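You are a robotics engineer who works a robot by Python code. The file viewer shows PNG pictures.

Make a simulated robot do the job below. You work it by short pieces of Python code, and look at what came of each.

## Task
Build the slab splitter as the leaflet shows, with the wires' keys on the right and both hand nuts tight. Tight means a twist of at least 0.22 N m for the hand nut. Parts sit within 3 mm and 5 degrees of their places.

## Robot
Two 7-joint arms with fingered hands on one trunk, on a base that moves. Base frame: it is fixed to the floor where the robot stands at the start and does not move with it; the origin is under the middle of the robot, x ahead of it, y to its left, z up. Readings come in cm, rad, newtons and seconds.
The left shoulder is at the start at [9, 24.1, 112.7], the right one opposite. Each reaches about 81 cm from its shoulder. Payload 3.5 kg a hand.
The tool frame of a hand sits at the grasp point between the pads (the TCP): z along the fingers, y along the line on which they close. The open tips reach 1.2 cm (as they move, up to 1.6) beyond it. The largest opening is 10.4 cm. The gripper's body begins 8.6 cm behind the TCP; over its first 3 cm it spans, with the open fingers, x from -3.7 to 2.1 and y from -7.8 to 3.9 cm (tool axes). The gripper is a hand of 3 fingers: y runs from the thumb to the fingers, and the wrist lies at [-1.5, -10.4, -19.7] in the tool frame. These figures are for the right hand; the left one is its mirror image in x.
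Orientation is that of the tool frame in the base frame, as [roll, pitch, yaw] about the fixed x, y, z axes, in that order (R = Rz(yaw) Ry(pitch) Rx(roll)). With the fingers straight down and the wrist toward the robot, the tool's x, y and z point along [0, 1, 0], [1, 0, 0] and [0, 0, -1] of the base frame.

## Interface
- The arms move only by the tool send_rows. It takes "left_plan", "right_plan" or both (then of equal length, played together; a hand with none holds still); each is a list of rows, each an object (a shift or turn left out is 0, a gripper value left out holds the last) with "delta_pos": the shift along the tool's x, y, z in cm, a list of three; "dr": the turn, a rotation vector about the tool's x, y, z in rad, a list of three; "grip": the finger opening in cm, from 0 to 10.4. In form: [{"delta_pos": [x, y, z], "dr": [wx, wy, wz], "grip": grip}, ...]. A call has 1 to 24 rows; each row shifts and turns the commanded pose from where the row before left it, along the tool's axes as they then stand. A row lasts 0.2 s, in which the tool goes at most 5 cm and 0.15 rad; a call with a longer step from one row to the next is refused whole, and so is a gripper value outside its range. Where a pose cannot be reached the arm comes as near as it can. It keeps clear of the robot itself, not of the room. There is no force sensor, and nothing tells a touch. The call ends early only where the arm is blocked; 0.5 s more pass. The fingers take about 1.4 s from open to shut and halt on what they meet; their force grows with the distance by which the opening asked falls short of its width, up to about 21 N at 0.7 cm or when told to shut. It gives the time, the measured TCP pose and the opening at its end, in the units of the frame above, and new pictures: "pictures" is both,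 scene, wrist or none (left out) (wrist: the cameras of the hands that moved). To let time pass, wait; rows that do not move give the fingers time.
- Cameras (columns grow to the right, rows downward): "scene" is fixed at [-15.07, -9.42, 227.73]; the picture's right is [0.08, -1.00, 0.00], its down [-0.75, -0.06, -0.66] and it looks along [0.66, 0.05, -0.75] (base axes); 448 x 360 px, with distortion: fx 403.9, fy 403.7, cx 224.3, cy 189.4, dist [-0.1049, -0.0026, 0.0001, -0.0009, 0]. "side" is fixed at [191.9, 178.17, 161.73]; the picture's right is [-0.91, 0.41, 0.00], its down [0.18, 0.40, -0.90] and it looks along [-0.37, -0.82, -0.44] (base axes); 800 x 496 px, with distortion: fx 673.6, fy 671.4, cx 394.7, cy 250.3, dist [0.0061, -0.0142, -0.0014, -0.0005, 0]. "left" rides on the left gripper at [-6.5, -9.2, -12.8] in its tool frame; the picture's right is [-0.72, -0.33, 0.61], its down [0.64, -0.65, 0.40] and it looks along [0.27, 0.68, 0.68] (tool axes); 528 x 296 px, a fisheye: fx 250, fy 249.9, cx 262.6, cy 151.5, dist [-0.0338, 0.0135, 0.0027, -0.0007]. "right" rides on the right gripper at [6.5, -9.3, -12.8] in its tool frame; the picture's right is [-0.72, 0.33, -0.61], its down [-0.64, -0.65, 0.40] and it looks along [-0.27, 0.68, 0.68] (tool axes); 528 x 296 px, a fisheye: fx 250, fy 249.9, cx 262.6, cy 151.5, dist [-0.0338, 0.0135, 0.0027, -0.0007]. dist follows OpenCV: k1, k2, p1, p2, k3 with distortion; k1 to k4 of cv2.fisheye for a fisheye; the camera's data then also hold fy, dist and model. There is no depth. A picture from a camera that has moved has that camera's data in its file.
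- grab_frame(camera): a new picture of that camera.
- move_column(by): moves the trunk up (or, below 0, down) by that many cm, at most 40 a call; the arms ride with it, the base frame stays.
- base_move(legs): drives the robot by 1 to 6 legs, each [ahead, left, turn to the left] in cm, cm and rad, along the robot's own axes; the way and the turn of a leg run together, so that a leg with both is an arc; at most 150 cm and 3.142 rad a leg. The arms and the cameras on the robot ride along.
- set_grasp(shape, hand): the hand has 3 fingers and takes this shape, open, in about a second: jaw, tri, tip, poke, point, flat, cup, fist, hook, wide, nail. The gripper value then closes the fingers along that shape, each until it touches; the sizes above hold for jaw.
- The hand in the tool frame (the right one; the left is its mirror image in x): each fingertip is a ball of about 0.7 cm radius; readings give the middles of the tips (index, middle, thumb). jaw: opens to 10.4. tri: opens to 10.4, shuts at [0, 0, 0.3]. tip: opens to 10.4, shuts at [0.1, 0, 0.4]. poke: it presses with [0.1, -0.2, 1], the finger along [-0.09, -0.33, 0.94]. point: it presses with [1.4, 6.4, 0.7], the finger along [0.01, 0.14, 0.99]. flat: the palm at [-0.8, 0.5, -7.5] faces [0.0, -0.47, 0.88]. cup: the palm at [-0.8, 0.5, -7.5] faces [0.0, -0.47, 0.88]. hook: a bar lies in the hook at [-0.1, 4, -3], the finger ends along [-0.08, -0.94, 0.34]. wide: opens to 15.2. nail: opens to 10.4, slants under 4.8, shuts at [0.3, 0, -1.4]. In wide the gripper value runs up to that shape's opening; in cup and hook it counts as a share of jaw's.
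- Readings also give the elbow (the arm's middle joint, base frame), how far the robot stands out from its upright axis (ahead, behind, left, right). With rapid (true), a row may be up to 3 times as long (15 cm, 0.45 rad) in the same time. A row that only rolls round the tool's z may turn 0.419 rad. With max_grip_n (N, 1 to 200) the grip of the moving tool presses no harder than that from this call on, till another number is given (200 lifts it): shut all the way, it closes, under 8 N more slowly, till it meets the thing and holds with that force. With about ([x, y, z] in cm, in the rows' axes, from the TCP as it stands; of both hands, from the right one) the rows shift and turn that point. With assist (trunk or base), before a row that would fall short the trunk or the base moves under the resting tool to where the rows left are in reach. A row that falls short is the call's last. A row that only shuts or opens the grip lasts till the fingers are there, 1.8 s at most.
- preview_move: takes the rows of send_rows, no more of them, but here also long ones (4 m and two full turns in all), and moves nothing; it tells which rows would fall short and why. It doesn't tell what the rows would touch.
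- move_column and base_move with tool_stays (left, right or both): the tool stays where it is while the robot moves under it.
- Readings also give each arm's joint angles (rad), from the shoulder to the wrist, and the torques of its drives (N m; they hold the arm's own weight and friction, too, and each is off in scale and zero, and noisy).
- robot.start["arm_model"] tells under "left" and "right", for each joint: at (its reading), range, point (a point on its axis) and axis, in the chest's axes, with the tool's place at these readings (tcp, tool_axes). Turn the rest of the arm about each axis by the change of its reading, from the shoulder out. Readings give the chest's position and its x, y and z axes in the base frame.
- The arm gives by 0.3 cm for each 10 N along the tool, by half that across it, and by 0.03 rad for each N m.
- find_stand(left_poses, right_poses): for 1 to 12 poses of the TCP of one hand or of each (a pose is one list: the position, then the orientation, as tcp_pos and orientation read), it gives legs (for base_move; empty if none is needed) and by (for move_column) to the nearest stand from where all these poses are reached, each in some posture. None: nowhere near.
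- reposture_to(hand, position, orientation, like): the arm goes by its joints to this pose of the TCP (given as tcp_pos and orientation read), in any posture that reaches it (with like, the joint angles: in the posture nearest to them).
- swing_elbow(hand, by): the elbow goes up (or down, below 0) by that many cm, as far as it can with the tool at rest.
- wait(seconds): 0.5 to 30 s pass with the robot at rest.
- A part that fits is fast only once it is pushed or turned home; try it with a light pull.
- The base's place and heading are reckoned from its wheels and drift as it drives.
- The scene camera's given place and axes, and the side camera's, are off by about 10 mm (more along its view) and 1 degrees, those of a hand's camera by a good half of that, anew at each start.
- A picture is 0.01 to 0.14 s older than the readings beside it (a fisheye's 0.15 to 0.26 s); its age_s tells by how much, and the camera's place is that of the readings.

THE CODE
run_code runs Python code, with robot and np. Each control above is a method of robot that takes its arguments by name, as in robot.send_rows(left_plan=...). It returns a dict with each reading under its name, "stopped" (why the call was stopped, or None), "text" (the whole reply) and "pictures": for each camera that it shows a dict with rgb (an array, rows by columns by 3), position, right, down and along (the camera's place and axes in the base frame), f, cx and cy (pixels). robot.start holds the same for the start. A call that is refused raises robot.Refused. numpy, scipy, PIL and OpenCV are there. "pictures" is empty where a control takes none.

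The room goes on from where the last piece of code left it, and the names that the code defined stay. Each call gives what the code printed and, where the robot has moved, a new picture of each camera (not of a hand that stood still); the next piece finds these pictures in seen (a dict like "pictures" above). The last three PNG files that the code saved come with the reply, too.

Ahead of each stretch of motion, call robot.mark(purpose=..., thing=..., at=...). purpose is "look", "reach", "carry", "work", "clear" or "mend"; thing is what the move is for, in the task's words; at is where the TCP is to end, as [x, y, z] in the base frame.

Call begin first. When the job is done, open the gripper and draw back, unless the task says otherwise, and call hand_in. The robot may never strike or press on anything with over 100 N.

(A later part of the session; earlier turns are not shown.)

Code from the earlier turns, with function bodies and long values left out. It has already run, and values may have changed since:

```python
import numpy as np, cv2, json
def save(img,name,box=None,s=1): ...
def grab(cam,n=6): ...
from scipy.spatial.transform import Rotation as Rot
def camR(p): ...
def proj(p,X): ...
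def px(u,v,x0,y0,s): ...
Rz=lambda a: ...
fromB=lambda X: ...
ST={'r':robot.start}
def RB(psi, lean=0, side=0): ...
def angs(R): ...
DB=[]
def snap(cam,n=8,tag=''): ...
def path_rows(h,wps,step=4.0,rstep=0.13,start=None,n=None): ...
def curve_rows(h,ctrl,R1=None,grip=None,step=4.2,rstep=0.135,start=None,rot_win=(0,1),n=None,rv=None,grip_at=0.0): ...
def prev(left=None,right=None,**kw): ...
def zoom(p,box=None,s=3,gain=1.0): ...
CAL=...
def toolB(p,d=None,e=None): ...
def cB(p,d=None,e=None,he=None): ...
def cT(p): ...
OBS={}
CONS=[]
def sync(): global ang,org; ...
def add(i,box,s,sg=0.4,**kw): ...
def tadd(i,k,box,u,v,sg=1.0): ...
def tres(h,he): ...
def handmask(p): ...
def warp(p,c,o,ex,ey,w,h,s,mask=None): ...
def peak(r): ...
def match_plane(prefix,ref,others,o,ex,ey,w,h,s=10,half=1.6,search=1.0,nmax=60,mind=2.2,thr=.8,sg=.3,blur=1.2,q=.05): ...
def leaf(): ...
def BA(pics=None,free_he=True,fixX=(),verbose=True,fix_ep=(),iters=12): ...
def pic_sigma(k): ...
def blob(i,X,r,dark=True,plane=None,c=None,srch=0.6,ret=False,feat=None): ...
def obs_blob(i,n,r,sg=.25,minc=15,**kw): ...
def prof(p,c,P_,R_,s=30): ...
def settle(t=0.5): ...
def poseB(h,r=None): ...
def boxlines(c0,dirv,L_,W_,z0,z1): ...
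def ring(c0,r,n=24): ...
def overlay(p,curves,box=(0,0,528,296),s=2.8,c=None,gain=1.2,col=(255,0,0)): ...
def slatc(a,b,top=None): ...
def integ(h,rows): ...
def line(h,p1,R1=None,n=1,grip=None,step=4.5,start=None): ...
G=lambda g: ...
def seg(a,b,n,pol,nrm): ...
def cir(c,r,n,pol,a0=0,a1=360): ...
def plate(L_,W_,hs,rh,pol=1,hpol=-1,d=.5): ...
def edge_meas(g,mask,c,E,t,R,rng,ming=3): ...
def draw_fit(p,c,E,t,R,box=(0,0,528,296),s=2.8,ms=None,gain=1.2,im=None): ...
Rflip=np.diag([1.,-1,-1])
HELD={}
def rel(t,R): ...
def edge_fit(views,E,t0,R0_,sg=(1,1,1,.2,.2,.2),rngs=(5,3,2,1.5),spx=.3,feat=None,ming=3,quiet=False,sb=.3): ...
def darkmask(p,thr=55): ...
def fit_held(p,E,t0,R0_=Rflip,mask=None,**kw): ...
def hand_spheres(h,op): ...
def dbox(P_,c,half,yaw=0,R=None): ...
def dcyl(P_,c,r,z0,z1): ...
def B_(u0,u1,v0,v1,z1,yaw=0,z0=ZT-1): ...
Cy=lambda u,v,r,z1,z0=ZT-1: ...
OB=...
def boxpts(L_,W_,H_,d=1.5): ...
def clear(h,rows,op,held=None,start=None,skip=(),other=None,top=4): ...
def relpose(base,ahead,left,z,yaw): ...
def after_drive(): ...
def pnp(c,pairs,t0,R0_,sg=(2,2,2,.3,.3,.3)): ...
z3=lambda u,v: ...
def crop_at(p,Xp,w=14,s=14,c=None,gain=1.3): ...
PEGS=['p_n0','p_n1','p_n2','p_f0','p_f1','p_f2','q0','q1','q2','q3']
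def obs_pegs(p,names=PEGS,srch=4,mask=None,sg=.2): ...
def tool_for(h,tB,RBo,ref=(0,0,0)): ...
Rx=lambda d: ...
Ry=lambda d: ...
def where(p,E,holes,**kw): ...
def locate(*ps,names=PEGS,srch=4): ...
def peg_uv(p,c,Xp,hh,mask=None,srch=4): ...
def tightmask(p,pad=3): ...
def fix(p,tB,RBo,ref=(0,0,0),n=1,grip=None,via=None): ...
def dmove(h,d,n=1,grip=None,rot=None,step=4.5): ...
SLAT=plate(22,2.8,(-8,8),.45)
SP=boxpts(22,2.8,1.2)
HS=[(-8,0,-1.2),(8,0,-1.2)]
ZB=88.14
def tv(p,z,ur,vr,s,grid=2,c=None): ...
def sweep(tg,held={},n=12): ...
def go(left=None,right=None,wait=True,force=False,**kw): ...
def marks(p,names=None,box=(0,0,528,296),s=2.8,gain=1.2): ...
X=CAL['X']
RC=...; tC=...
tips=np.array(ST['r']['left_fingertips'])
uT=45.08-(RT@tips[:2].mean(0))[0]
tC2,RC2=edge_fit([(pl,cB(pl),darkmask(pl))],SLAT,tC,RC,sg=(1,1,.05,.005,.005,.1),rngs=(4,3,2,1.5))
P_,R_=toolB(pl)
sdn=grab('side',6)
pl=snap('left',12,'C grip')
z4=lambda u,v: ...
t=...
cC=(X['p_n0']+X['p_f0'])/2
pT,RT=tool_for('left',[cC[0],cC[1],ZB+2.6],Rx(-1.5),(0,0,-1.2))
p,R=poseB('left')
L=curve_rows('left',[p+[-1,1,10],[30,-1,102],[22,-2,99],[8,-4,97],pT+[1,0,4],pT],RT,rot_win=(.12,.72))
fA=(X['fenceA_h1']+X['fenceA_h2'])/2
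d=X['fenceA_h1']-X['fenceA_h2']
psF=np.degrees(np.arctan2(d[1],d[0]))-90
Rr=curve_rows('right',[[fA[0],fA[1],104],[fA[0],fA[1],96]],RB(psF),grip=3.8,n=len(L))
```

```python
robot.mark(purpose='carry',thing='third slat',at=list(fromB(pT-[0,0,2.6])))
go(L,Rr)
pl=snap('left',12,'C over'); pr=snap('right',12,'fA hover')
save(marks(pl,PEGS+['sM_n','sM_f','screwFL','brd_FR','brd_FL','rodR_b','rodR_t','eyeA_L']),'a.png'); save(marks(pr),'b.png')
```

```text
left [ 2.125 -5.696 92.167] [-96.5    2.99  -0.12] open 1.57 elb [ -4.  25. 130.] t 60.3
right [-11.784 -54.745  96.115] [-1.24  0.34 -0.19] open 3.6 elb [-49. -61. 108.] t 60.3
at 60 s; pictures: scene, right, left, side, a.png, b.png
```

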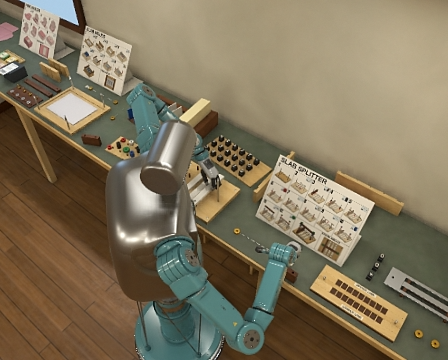

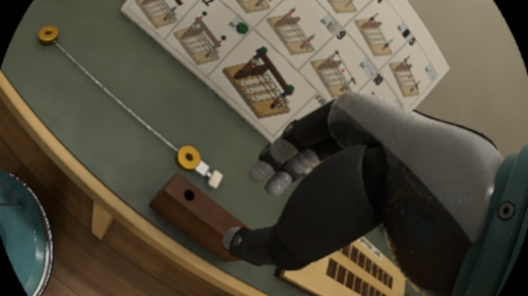

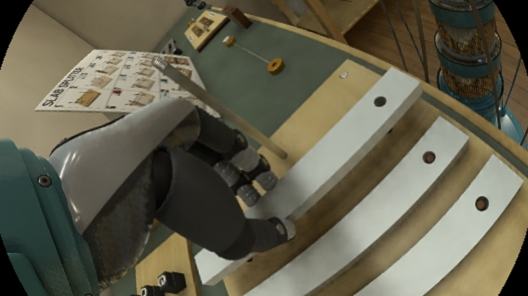

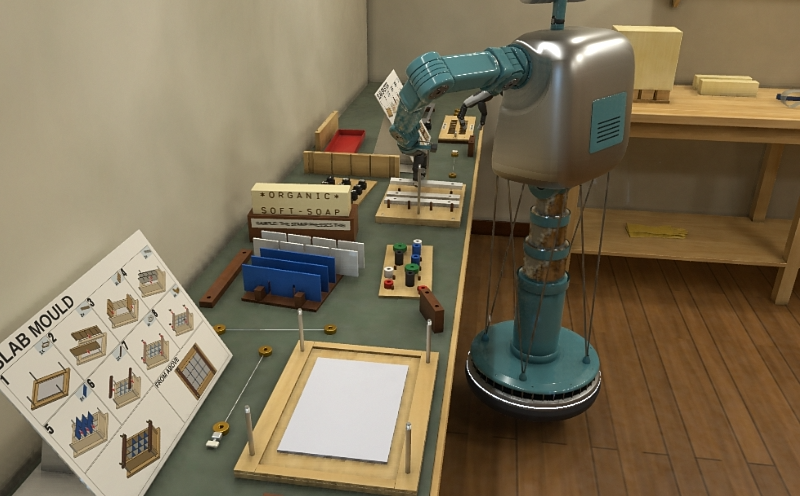

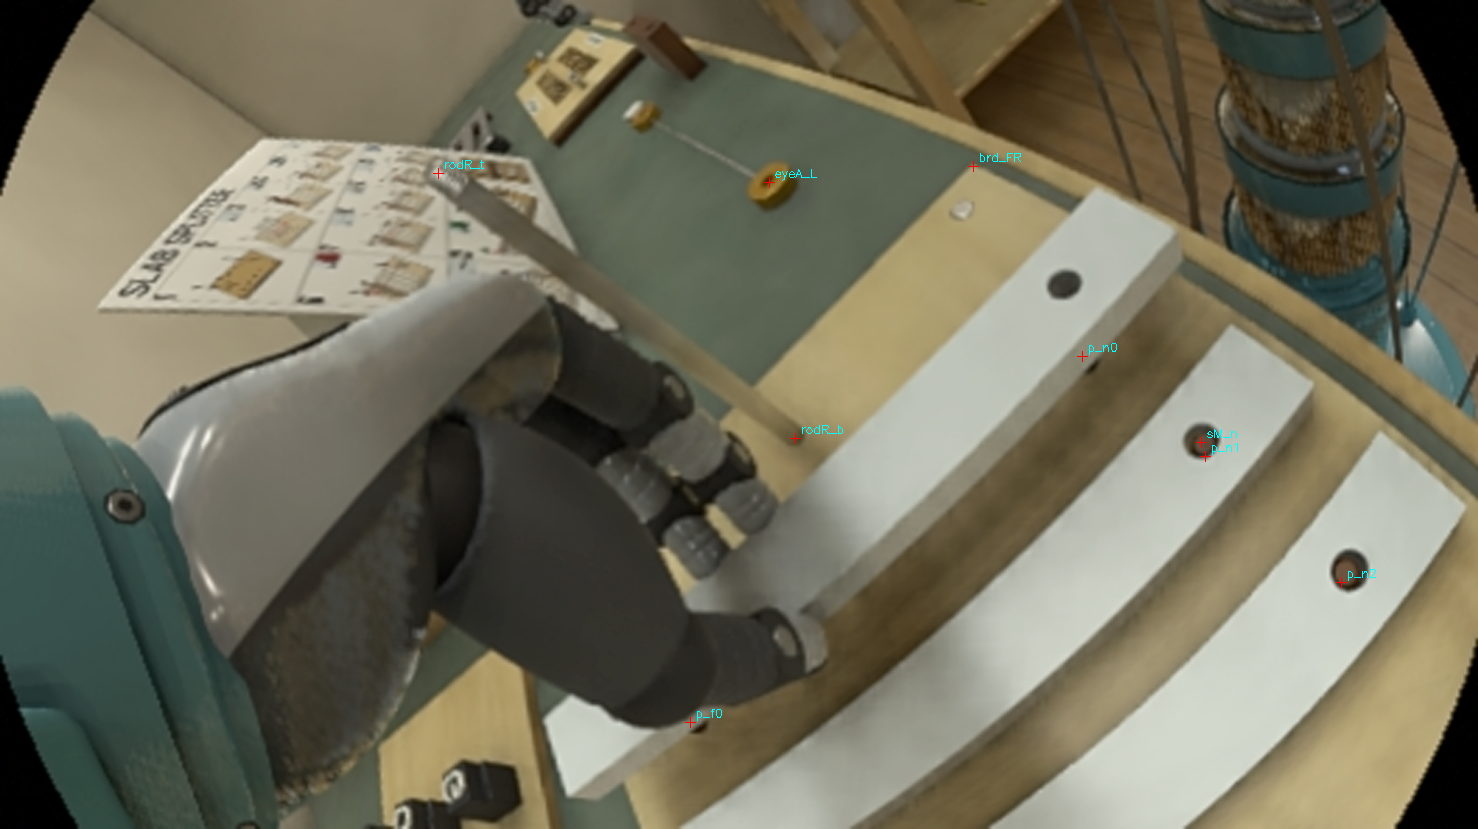

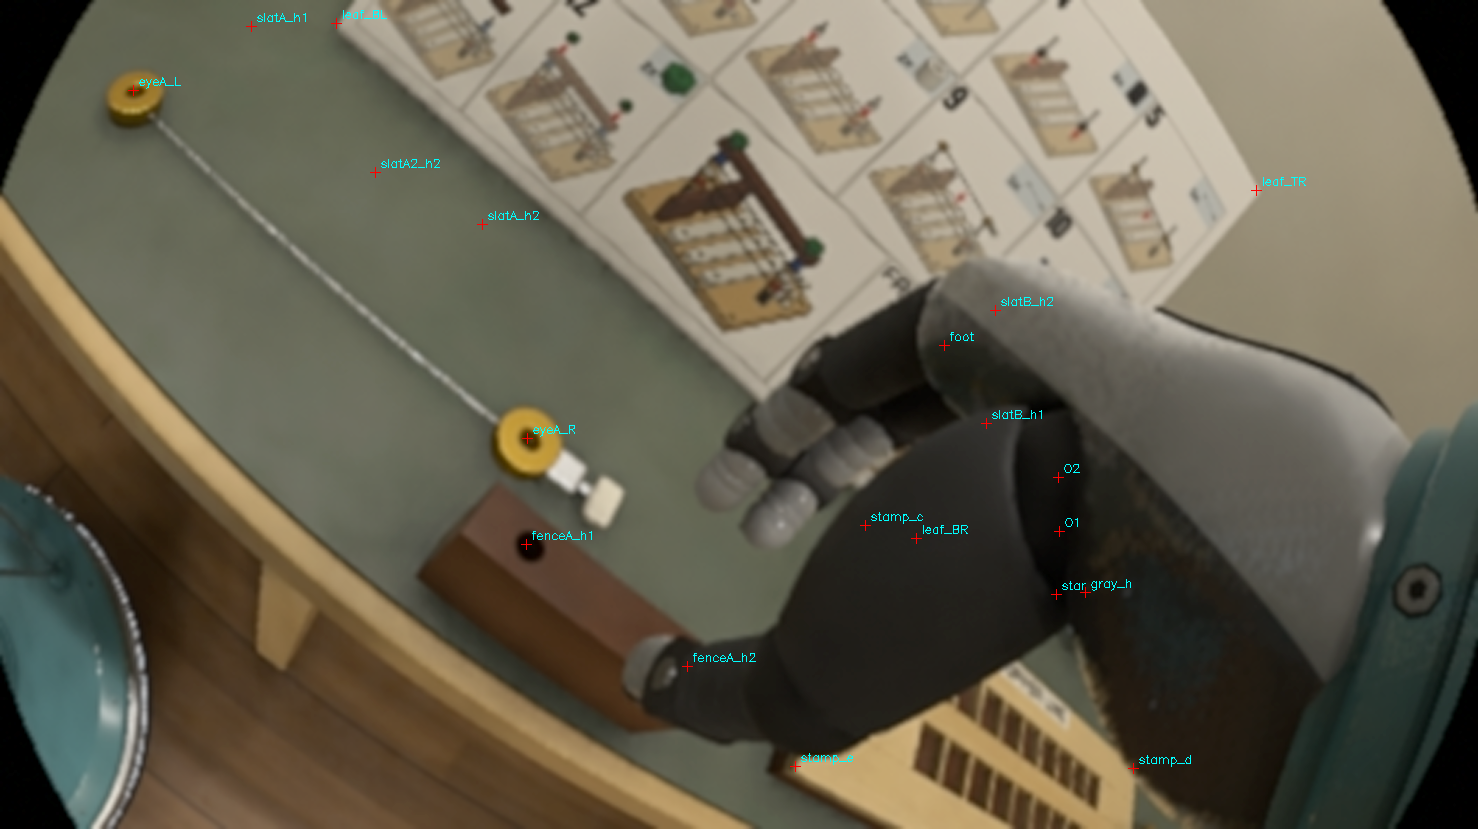

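```python
i=pl['id']; X['sL_n']=np.array([-8.05,3.98,89.37]); X['sL_f']=np.array([7.95,3.98,89.37])
obs_blob(i,'sM_n',.45,srch=.3,sg=.2); obs_blob(i,'sL_n',.45,srch=.3,sg=.2); obs_blob(i,'eyeA_L',.45,srch=.3,sg=.3)
add(i,(0,0),2.8,.6,brd_FR=(972,166),rodR_b=(793,435))
for n in['sL_n','sL_f','sM_n','sM_f']: print(n,obs_blob(31,n,.45,srch=.3))
obs_pegs(DB[31],['p_n0','q0','q1','q2','q3'])
CONS.append((['sL_n','sL_f','sM_n'],lambda X:np.r_[np.linalg.norm(X[0]-X[1])-16,X[0,2]-X[1,2],X[0,2]-X[2,2]]/.02))
for n in['eyeA_L','eyeA_R','fenceA_h1']: obs_blob(pr['id'],n,.45,srch=.3)
add(pr['id'],(0,0),2.8,.5,leaf_TR=(1256,190))
BA(verbose=3); X=CAL['X']; print(X['sL_n'],X['sL_f'],X['sM_n'],X['sM_f'])
z28=lambda u,v:px(u,v,0,0,2.8)
HELD['left']=pnp(cT(pl),[([-11,-1.4,0],z28(1093,188)),([-11,1.4,0],z28(1178,233)),([-8,0,0],z28(1064,284)),([11,1.4,0],z28(564,793)),([11,-1.4,0],z28(543,717))],*HELD['left'])
tb,Rb=where(pl,SLAT,HS,rngs=(2,1.5,1.5))
cC=(X['p_n0']+X['p_f0'])/2
rows=fix(pl,[cC[0],cC[1],ZB+1.4],Rx(-1.5),(0,0,-1.2),n=2); print(clear('left',rows,2.8)); go(rows)
pl=snap('left',12,'C near'); [obs_blob(pl['id'],n,.45,srch=.3,sg=.2) for n in('sM_n','sL_n','eyeA_L')]; locate(pl,names=[])
tb,Rb=where(pl,SLAT,HS,rngs=(3,2,1.5)); e=np.array([tb+Rb@HS[0]-X['p_n0'],tb+Rb@HS[1]-X['p_f0']]); print(e)
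```

```text
sL_n (array([-8.096,  3.936, 89.37 ]), np.float32(0.45555928), np.float32(96.495766))
sL_f (array([ 7.859,  3.974, 89.37 ]), np.float32(0.46966478), np.float32(75.80325))
sM_n (array([-8.012, -0.865, 89.368]), np.float32(0.4458213), np.float32(96.41655))
sM_f (array([ 7.952, -0.812, 89.367]), np.float32(0.4687709), np.float32(84.31147))
31 {'p_n0': [-0.1, 0.1, 0.98], 'q0': [-0.3, 0.4, 1.02], 'q1': [-0.3, 0.3, 1.0], 'q2': [-0.2, 0.1, 1.05]}
('he', 'left') [-0.1129, 0.0191, -0.556, 0.0088, -0.0072, -0.0061] sd [0.0343, 0.0318, 0.0459, 0.0009, 0.0009, 0.0011]
('he', 'right') [-0.3535, 0.6835, 0.2351, 0.001, -0.0047, -0.0094] sd [0.032, 0.0303, 0.0455, 0.0009, 0.0009, 0.0009]
('ep', 2) [104.4178, 12.8369, -0.559] sd [0.0547, 0.0647, 0.0012]
('ep', 3) [104.564, 13.7393, -0.5382] sd [0.0616, 0.0697, 0.0015]
pic 33 right stand3 6 med 0.16 [-0.002 -0.03   0.006 -0.001  0.    -0.   ] [('leaf_BL', [-1.7, 1.4])]
pic 36 left C over 5 med 0.31 [ 0.008 -0.01  -0.02   0.001 -0.     0.   ] []
pic 37 right fA hover 4 med 0.15 [-0.009  0.039 -0.004  0.     0.     0.   ] []
[-8.072  4.044 89.355] [ 7.928  4.058 89.355] [-7.975 -0.766 89.356] [ 8.024 -0.769 89.356]
pnp [ 0.9  0.1 -0.6 -0.6 -0.3  0.5  0.5  0.3 -0.5 -0.3]
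fit n 85 med px 0.06 bias 0.10 sd [0.019 0.016 0.02 ] [0.34 0.18 0.13]
left in hand [-2.474 -0.192  0.326] [ 2.56  1.4  -6.74]
tool [ 2.122 -5.635 92.148] [-96.53   2.94  -0.11] | part [-0.317 -5.179 91.817] [-0.43 -1.08  0.24] holes [[-8.292, -5.222, 90.466], [7.705, -5.155, 90.769]]
[('rodR', (0.89, 0, 5)), ('slatM', (1.26, 1, 2)), ('board', (1.7, 1, 2)), ('table', (3.7, 1, 2))]
left [ 2.618 -5.911 91.084] [-96.5    4.23  -0.64] open 1.59 elb [ -3.  25. 129.] t 61.7
38 {}
 pic 38 [-0.061  0.06  -0.011  0.001 -0.     0.   ] {'sM_n': [0.1, -0.1], 'sL_n': [0.1, 0.0], 'eyeA_L': [0.1, 0.3]}
fit n 89 med px 0.05 bias 0.04 sd [0.018 0.013 0.017] [0.31 0.15 0.11]
left in hand [-2.476 -0.22   0.341] [ 1.84  1.64 -6.07]
tool [ 2.582 -5.827 91.052] [-96.48   4.17  -0.63] | part [ 0.14  -5.351 90.723] [-2.33 -0.67 -0.37] holes [[-7.845, -5.349, 89.43], [8.153, -5.452, 89.618]]
[[ 0.174  0.076  0.883]
 [ 0.174 -0.027  1.07 ]]
at 62 s; pictures: scene, left, side
```

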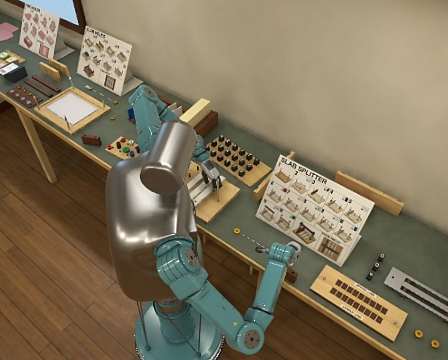

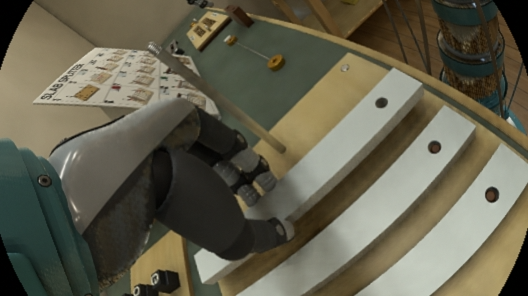

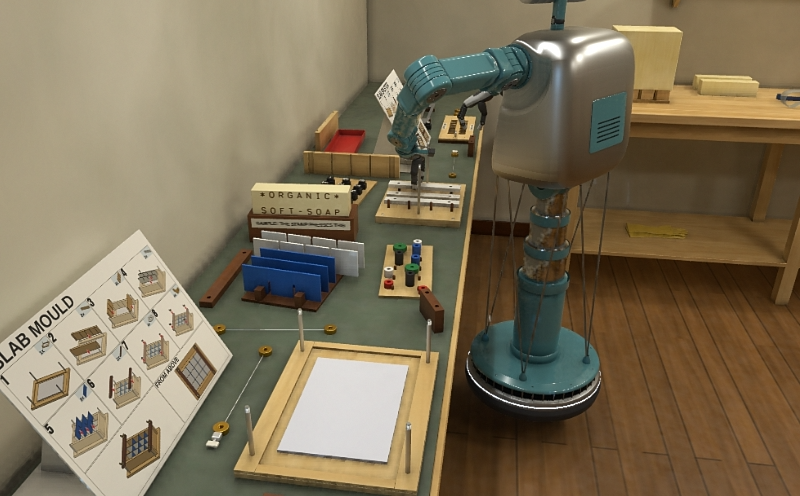

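```python
p,R=poseB('left'); R2=Rx(1.5)@R
rows=path_rows('left',[(p+[-.14,-.02,-.15],R2,None),(p+[-.14,-.02,-1.3],R2,None,.4)]); go(rows)
pl=snap('left',12,'C in'); [obs_blob(pl['id'],n,.45,srch=.3,sg=.2) for n in('sM_n','sL_n','eyeA_L')]; locate(pl,names=[])
tb,Rb=where(pl,SLAT,HS,rngs=(4,3,2,1.5)); e=np.array([tb+Rb@HS[0]-X['p_n0'],tb+Rb@HS[1]-X['p_f0']]); print(e)
save(zoom(pl,(180,20,528,296),4,1.2),'a.png')
```

```text
left [ 2.49  -5.829 89.925] [-96.43   2.69  -0.88] open 1.61 elb [ -3.  24. 128.] t 63.2
39 {}
 pic 39 [-0.022  0.053  0.027  0.     0.     0.   ] {'sM_n': [-0.0, -0.1], 'sL_n': [0.2, 0.1], 'eyeA_L': [-0.1, 0.1]}
fit n 90 med px 0.07 bias 0.08 sd [0.016 0.014 0.017] [0.3  0.14 0.11]
left in hand [-2.458 -0.242  0.16 ] [ 2.24 -1.7  -5.65]
tool [ 2.449 -5.804 89.965] [-96.38   2.68  -0.93] | part [ 0.03  -5.295 89.833] [-0.26  2.78 -0.82] holes [[-8.018, -5.186, 89.022], [7.962, -5.414, 88.247]]
[[ 0.001  0.239  0.475]
 [-0.018  0.011 -0.3  ]]
at 63 s; pictures: scene, left, side, a.png
```

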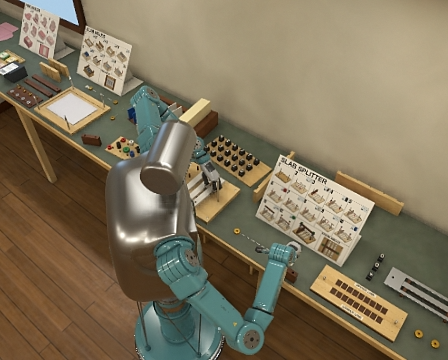

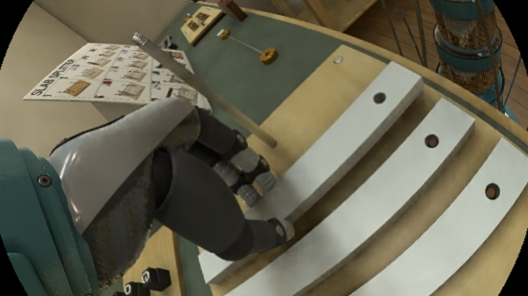

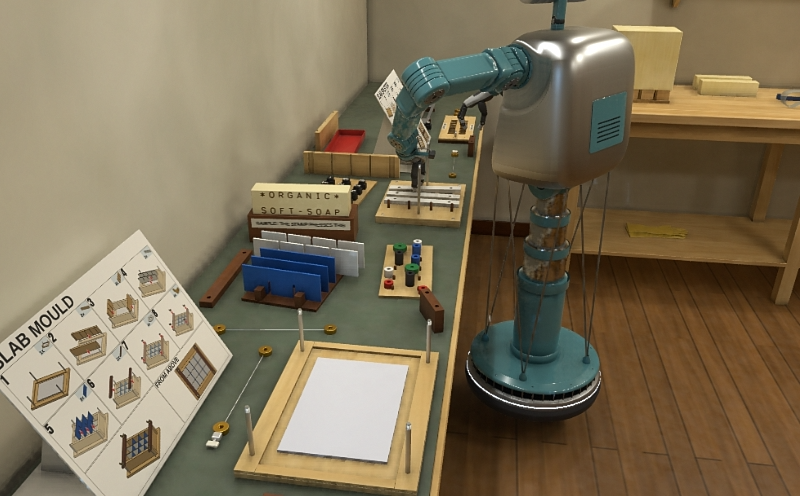

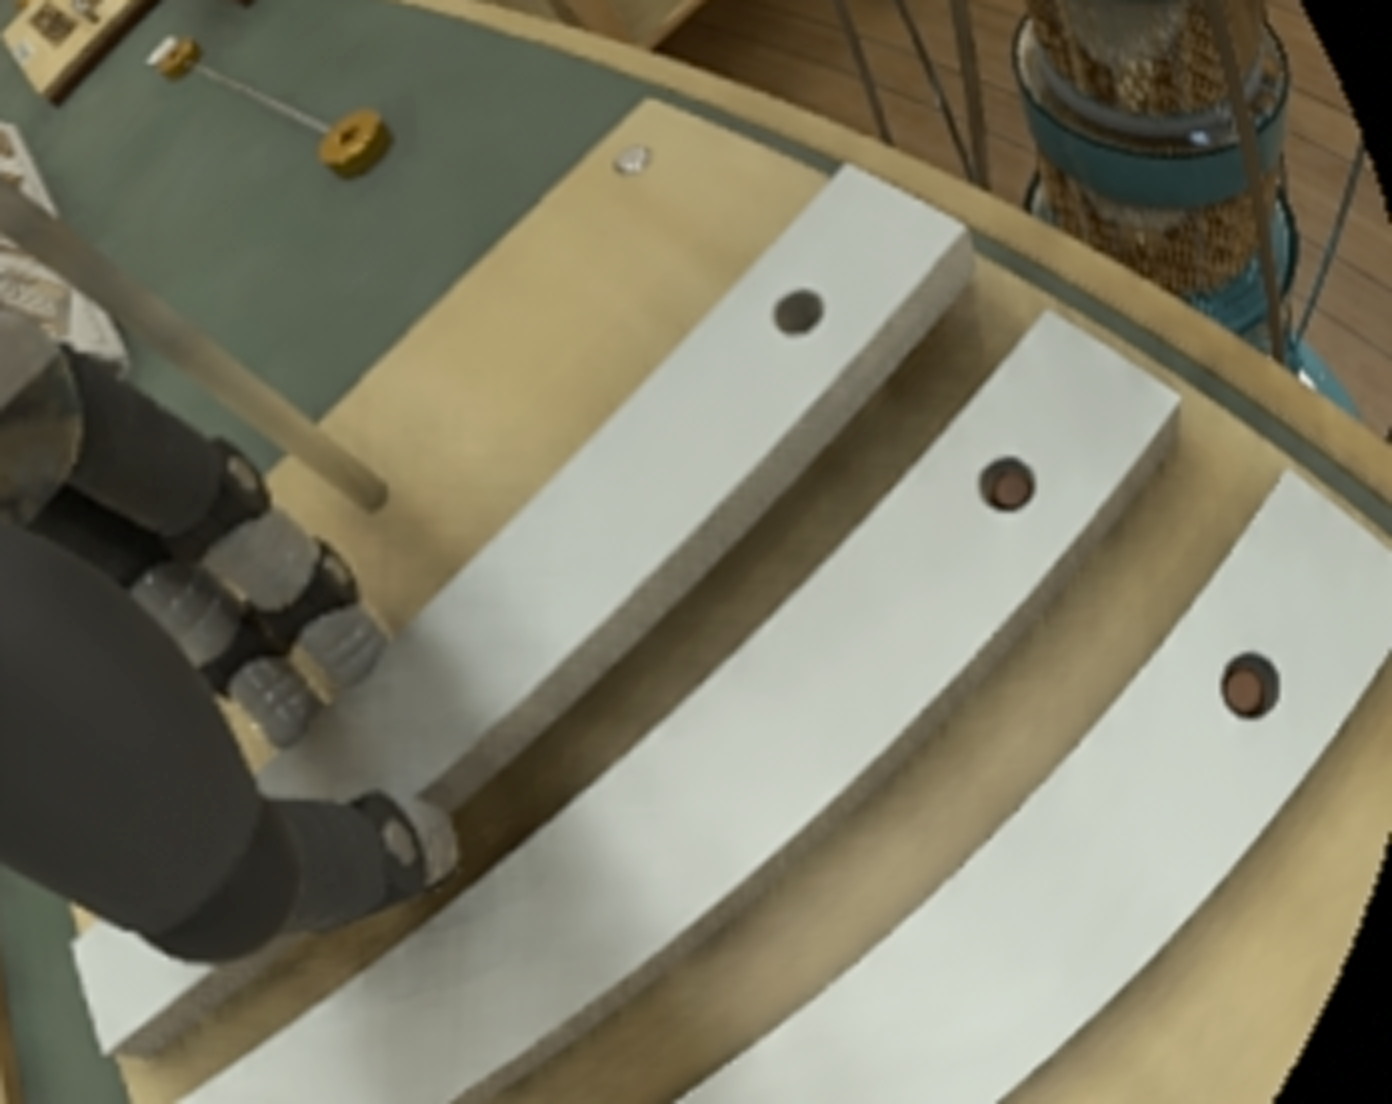

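```python
def about(h,piv,Rw,d=(0,0,0),start=None):
    p,R=start or poseB(h); return np.array(piv)+Rw@(p-piv)+d,Rw@R
piv=tb+Rb@HS[1]; p1,R1=about('left',piv,Rz(np.radians(1.3)))
go(path_rows('left',[(p1,R1,None,.06),(p1-[0,0,.3],R1,None,.3)]))
pl=snap('left',12,'C in2'); [obs_blob(pl['id'],n,.45,srch=.3,sg=.2) for n in('sM_n','sL_n','eyeA_L')]; locate(pl,names=[])
tb,Rb=where(pl,SLAT,HS,rngs=(4,3,2,1.5)); e=np.array([tb+Rb@HS[0]-X['p_n0'],tb+Rb@HS[1]-X['p_f0']]); print(e)
save(zoom(pl,(180,20,528,296),4,1.2),'a.png')
```

```text
left [ 2.536 -5.919 89.605] [-95.4    2.66  -0.87] open 1.61 elb [ -3.  24. 128.] t 64.7
40 {}
 pic 40 [-0.09   0.056 -0.008  0.001 -0.    -0.   ] {'sM_n': [0.1, 0.0], 'sL_n': [0.1, -0.1], 'eyeA_L': [0.1, 0.1]}
fit n 92 med px 0.15 bias 0.27 sd [0.017 0.016 0.02 ] [0.34 0.15 0.11]
left in hand [-2.316 -0.438  0.066] [ 5.01 -1.   -4.13]
tool [ 2.449 -5.885 89.604] [-95.44   2.63  -0.9 ] | part [ 0.184 -5.232 89.554] [ 2.49  1.9  -1.35] holes [[-7.848, -4.991, 88.621], [8.139, -5.367, 88.091]]
[[ 0.171  0.434  0.074]
 [ 0.159  0.058 -0.456]]
at 65 s; pictures: scene, left, side, a.png
```

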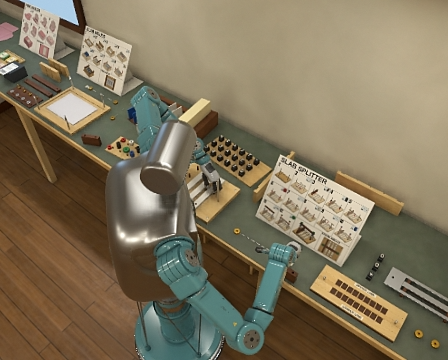

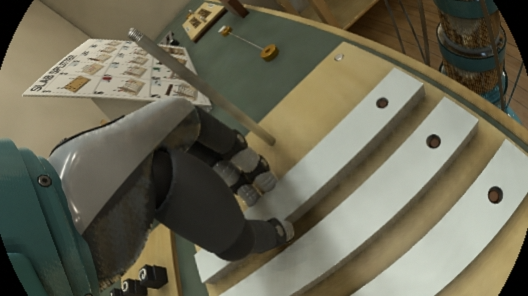

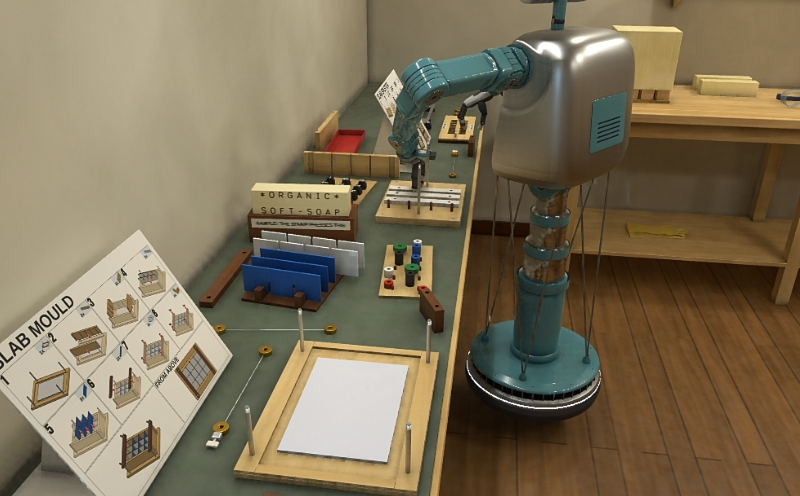

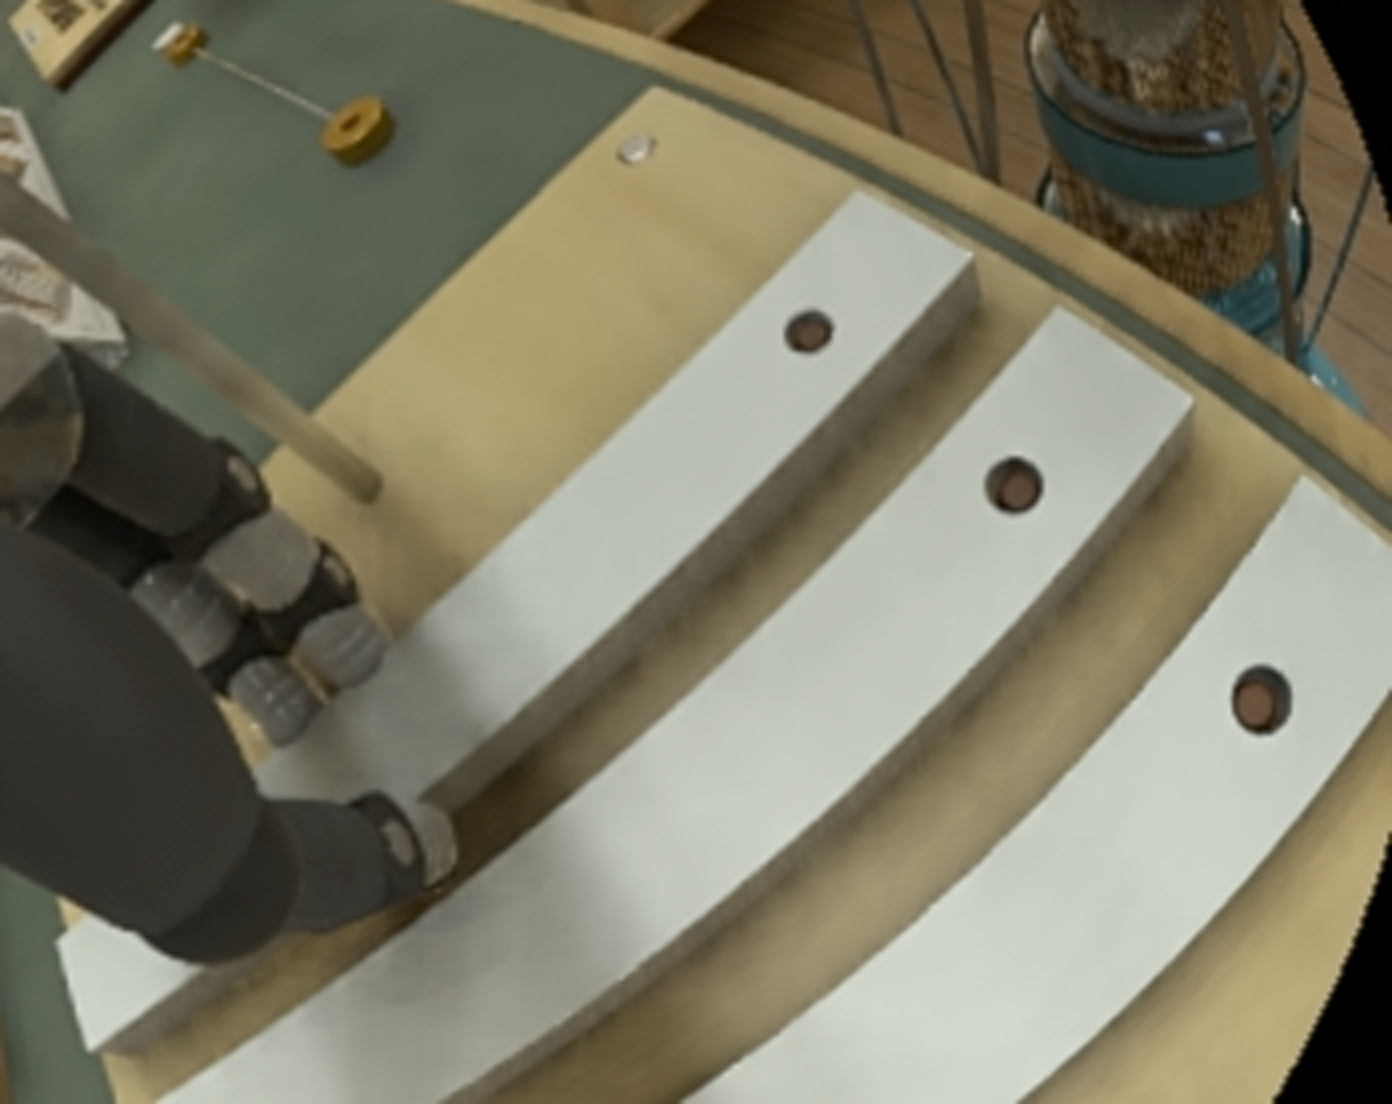

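```python
robot.mark(purpose='clear',thing='third slat',at=list(fromB([8,0,106])))
p,R=poseB('left')
L=G(3.2)+curve_rows('left',[p+[0,0,6],p+[3,2,12],[10,-2,107]],RB(-85),rot_win=(.4,1)); print(clear('left',L,3.2)); go(L)
OB['slatR']=B_(-11,11,-6.85,-4.05,ZB+1.2)
pl=snap('left',12,'C done'); pr=snap('right',12,'fA hover2')
zF=X['fenceA_h1'][2]
save(np.hstack([tv(pr,zF,(-16,-8),(-62,-47),50,1),tv(DB[4],zF,(-16,-8),(-62,-47),50,1)]),'a.png')
save(zoom(pl,(240,0,528,296),4,1.1),'b.png')
save(zoom(pr,(130,150,280,280),8,1.7),'c.png')
```

```text
[('board', (0.3, 0, 2)), ('slatM', (0.68, 0, 2)), ('rodR', (0.79, 0, 5)), ('table', (2.3, 0, 2))]
left [  9.832  -1.986 106.817] [-85.09   0.29  -0.18] open 3.49 elb [ -9.  27. 133.] t 68.3
at 68 s; pictures: scene, left, side, a.png, b.png, c.png
```

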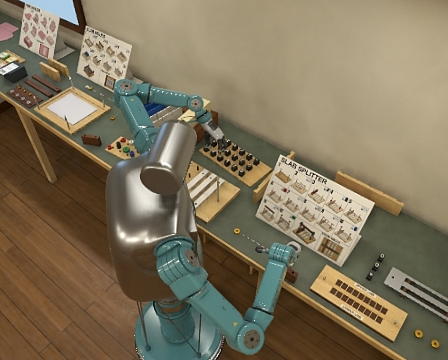

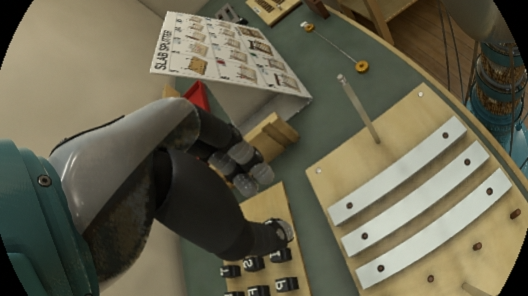

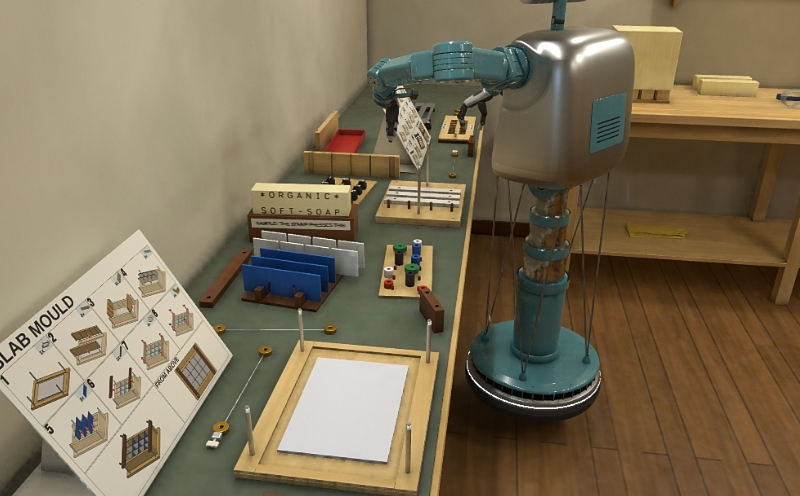

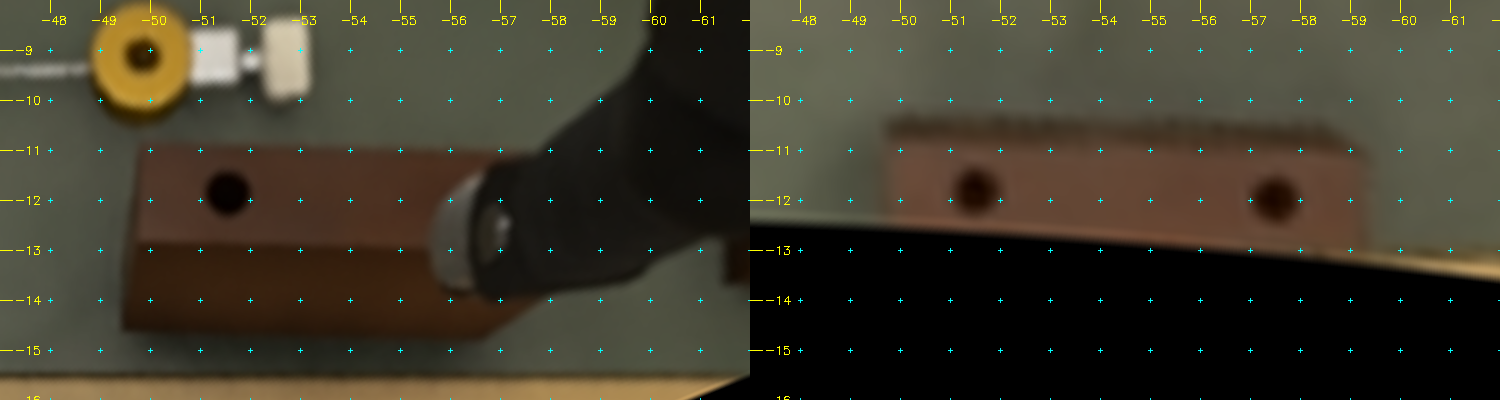

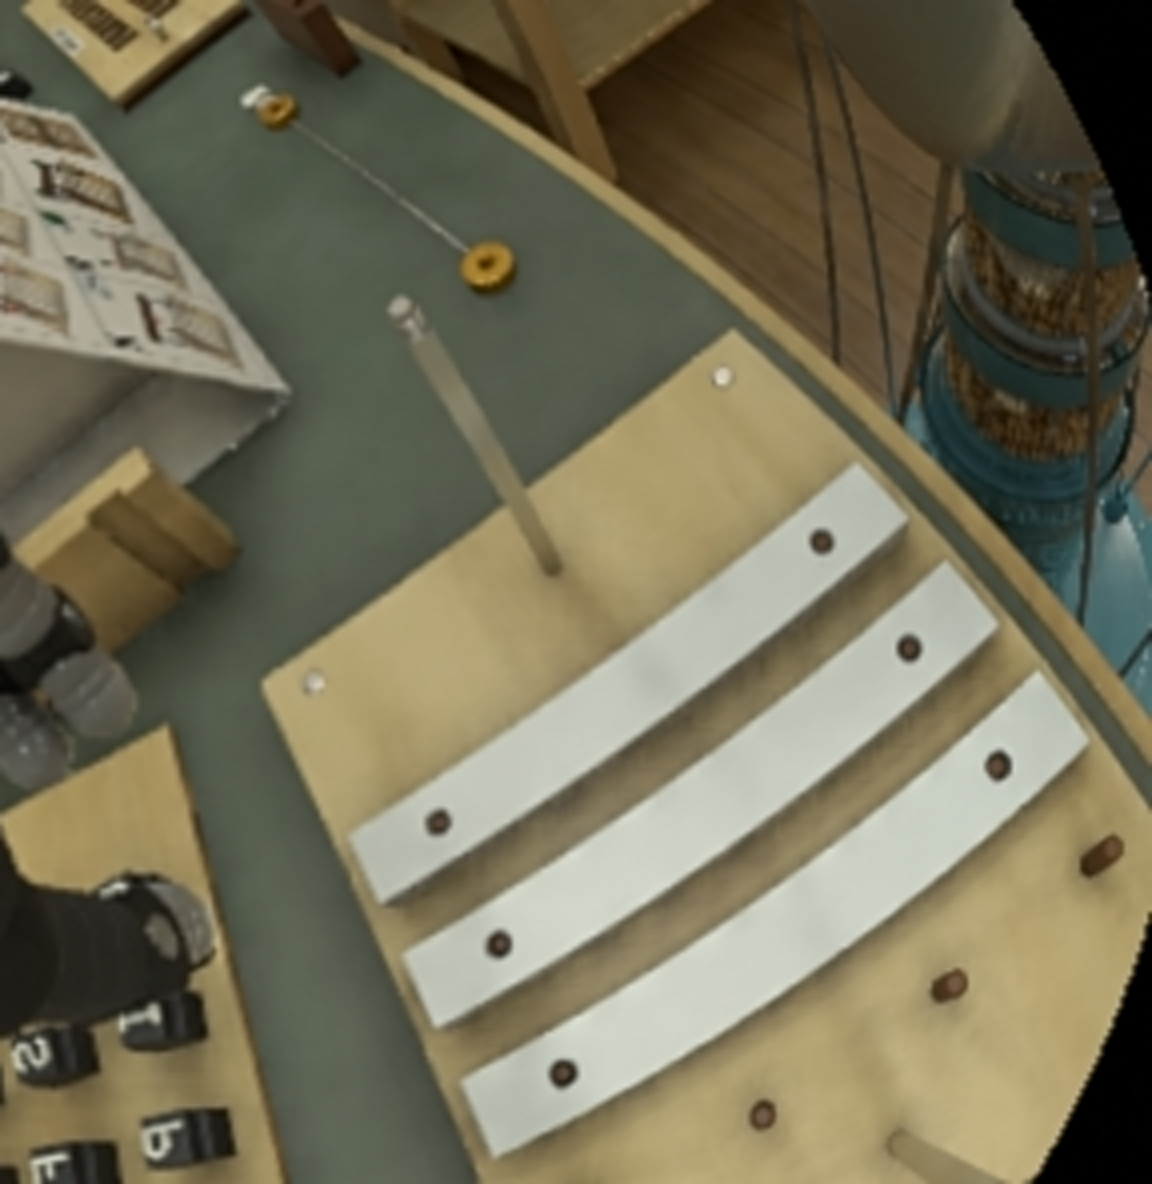

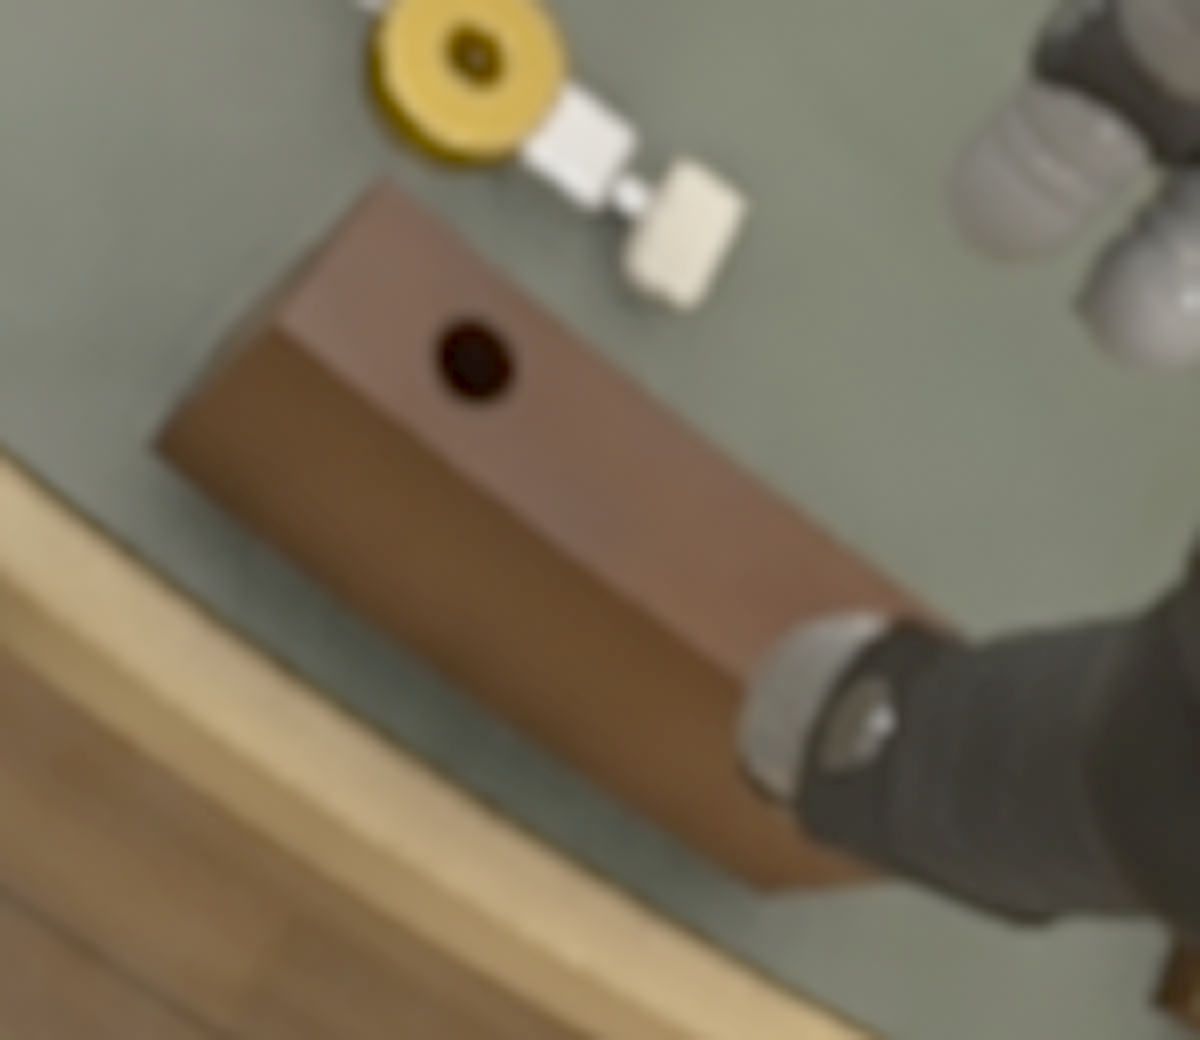

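```python
i=pl['id']; X['sR_n']=np.array([-8,-5.43,89.36]); X['sR_f']=np.array([8,-5.43,89.36]); X['screwFR']=np.array([-10,-13.6,88.14]); X['screwBR']=np.array([10,-13.6,88.14])
def obs_board(p,names=('sR_n','sR_f','sM_n','sM_f','sL_n','sL_f'),srch=.3,skip=()):
    c=cB(p); m=tightmask(p); got=[]
    for n in names:
        if n in skip: continue
        uv=proj(c,CAL['X'][n])[0]; Xc=(CAL['X'][n]-c['position'])@camR(c)
        if Xc[2]<0 or not(7<uv[0]<520 and 7<uv[1]<288) or not m[int(uv[1]),int(uv[0])]: continue
        if n.startswith('screw'): Pt,rr,con,ok=blob(p['id'],CAL['X'][n],.38,dark=False,ret=True,srch=srch,feat=lambda a:a[...,2]); good=con>45 and .28<rr<.48; sg=.35
        else: Pt,rr,con,ok=blob(p['id'],CAL['X'][n],.45,ret=True,srch=srch); good=con>35 and .40<rr<.53; sg=.2
        if good and np.linalg.norm(Pt-CAL['X'][n])<srch+.1: OBS[p['id'],n]=(proj(c,Pt)[0],sg); got.append(n)
    return got
print(obs_board(pl,('sR_n','sR_f','sM_n','sM_f','sL_n','sL_f','screwFR','screwBR'),.35)); obs_pegs(pl,['q0','q1','q2'])
for j in(25,31,36,38,39): print(j,obs_board(DB[j],('screwFR',),.35))
CONS.append((['sR_n','sR_f','sM_n'],lambda X:np.r_[np.linalg.norm(X[0]-X[1])-16,X[0,2]-X[1,2],X[0,2]-X[2,2]]/.02))
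CONS.append((['screwFL','screwFR','screwBR','brd_FL'],lambda X:(X[:3,2]-X[3,2])/.05))
CONS.append((['fenceA_h1','fenceA_h2'],lambda X:(np.linalg.norm(X[0]-X[1])-6)/.02))
BA(verbose=2); X=CAL['X']
for n in['sR_n','sR_f','sM_n','sM_f','sL_n','sL_f','p_n0','p_f0','q0','q1','q2','q3','fenceA_h1','fenceA_h2','screwFR']: print(n,X[n])
fA=(X['fenceA_h1']+X['fenceA_h2'])/2; d=X['fenceA_h1']-X['fenceA_h2']; psF=np.degrees(np.arctan2(d[1],d[0]))-90
gF=np.array([fA[0],fA[1]+.15,fA[2]-1.5]); robot.mark(purpose='reach',thing='first fence block',at=list(fromB(gF)))
go(None,curve_rows('right',[gF+[0,0,3],gF],RB(psF),step=2.2))
pr=snap('right',12,'fA low'); print(blob(pr['id'],X['fenceA_h1'],.45,ret=True),X['fenceA_h1'])
```

```text
['sR_n', 'sR_f', 'sM_n', 'sM_f', 'sL_n', 'sL_f', 'screwFR', 'screwBR']
41 {'q0': [0.4, -0.3, 1.04], 'q1': [0.3, -0.2, 1.05], 'q2': [0.0, -0.1, 1.07]}
25 []
31 ['screwFR']
36 []
38 []
39 []
('he', 'left') [-0.1424, 0.0156, -0.5554, 0.0087, -0.0065, -0.0064] sd [0.0328, 0.0302, 0.0454, 0.0008, 0.0008, 0.0009]
('he', 'right') [-0.349, 0.6888, 0.2296, 0.001, -0.0046, -0.0093] sd [0.0314, 0.0296, 0.0452, 0.0009, 0.0009, 0.0009]
('ep', 2) [104.4073, 12.8474, -0.5589] sd [0.0537, 0.0637, 0.0012]
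('ep', 3) [104.5658, 13.7098, -0.5385] sd [0.0547, 0.066, 0.0013]
pic 40 left C in2 3 med 0.11 [-0.06   0.02  -0.014  0.    -0.    -0.   ] []
pic 41 left C done 11 med 0.11 [ 0.039 -0.019 -0.015 -0.    -0.001  0.   ] []
sR_n [-7.973 -5.41  89.367]
sR_f [ 8.025 -5.439 89.366]
sM_n [-7.966 -0.763 89.368]
sM_f [ 8.033 -0.741 89.368]
sL_n [-8.064  4.03  89.37 ]
sL_f [ 7.936  4.008 89.372]
p_n0 [-8.012 -5.42  88.556]
p_f0 [ 7.987 -5.42  88.557]
q0 [-9.212  8.283 89.31 ]
q1 [-3.216  8.283 89.309]
q2 [ 3.175  8.283 89.309]
q3 [ 9.171  8.282 89.31 ]
fenceA_h1 [-11.839 -51.486  91.469]
fenceA_h2 [-11.968 -57.48   91.469]
screwFR [-10.022 -13.54   88.182]
right [-12.074 -54.285  89.806] [-1.26 -0.01  0.2 ] open 3.6 elb [-50. -59. 106.] t 69.8
(array([-11.788, -51.562,  91.469]), np.float32(0.45253927), np.float32(40.947083), np.uint8(1)) [-11.839 -51.486  91.469]
at 70 s; pictures: scene, right, side
```

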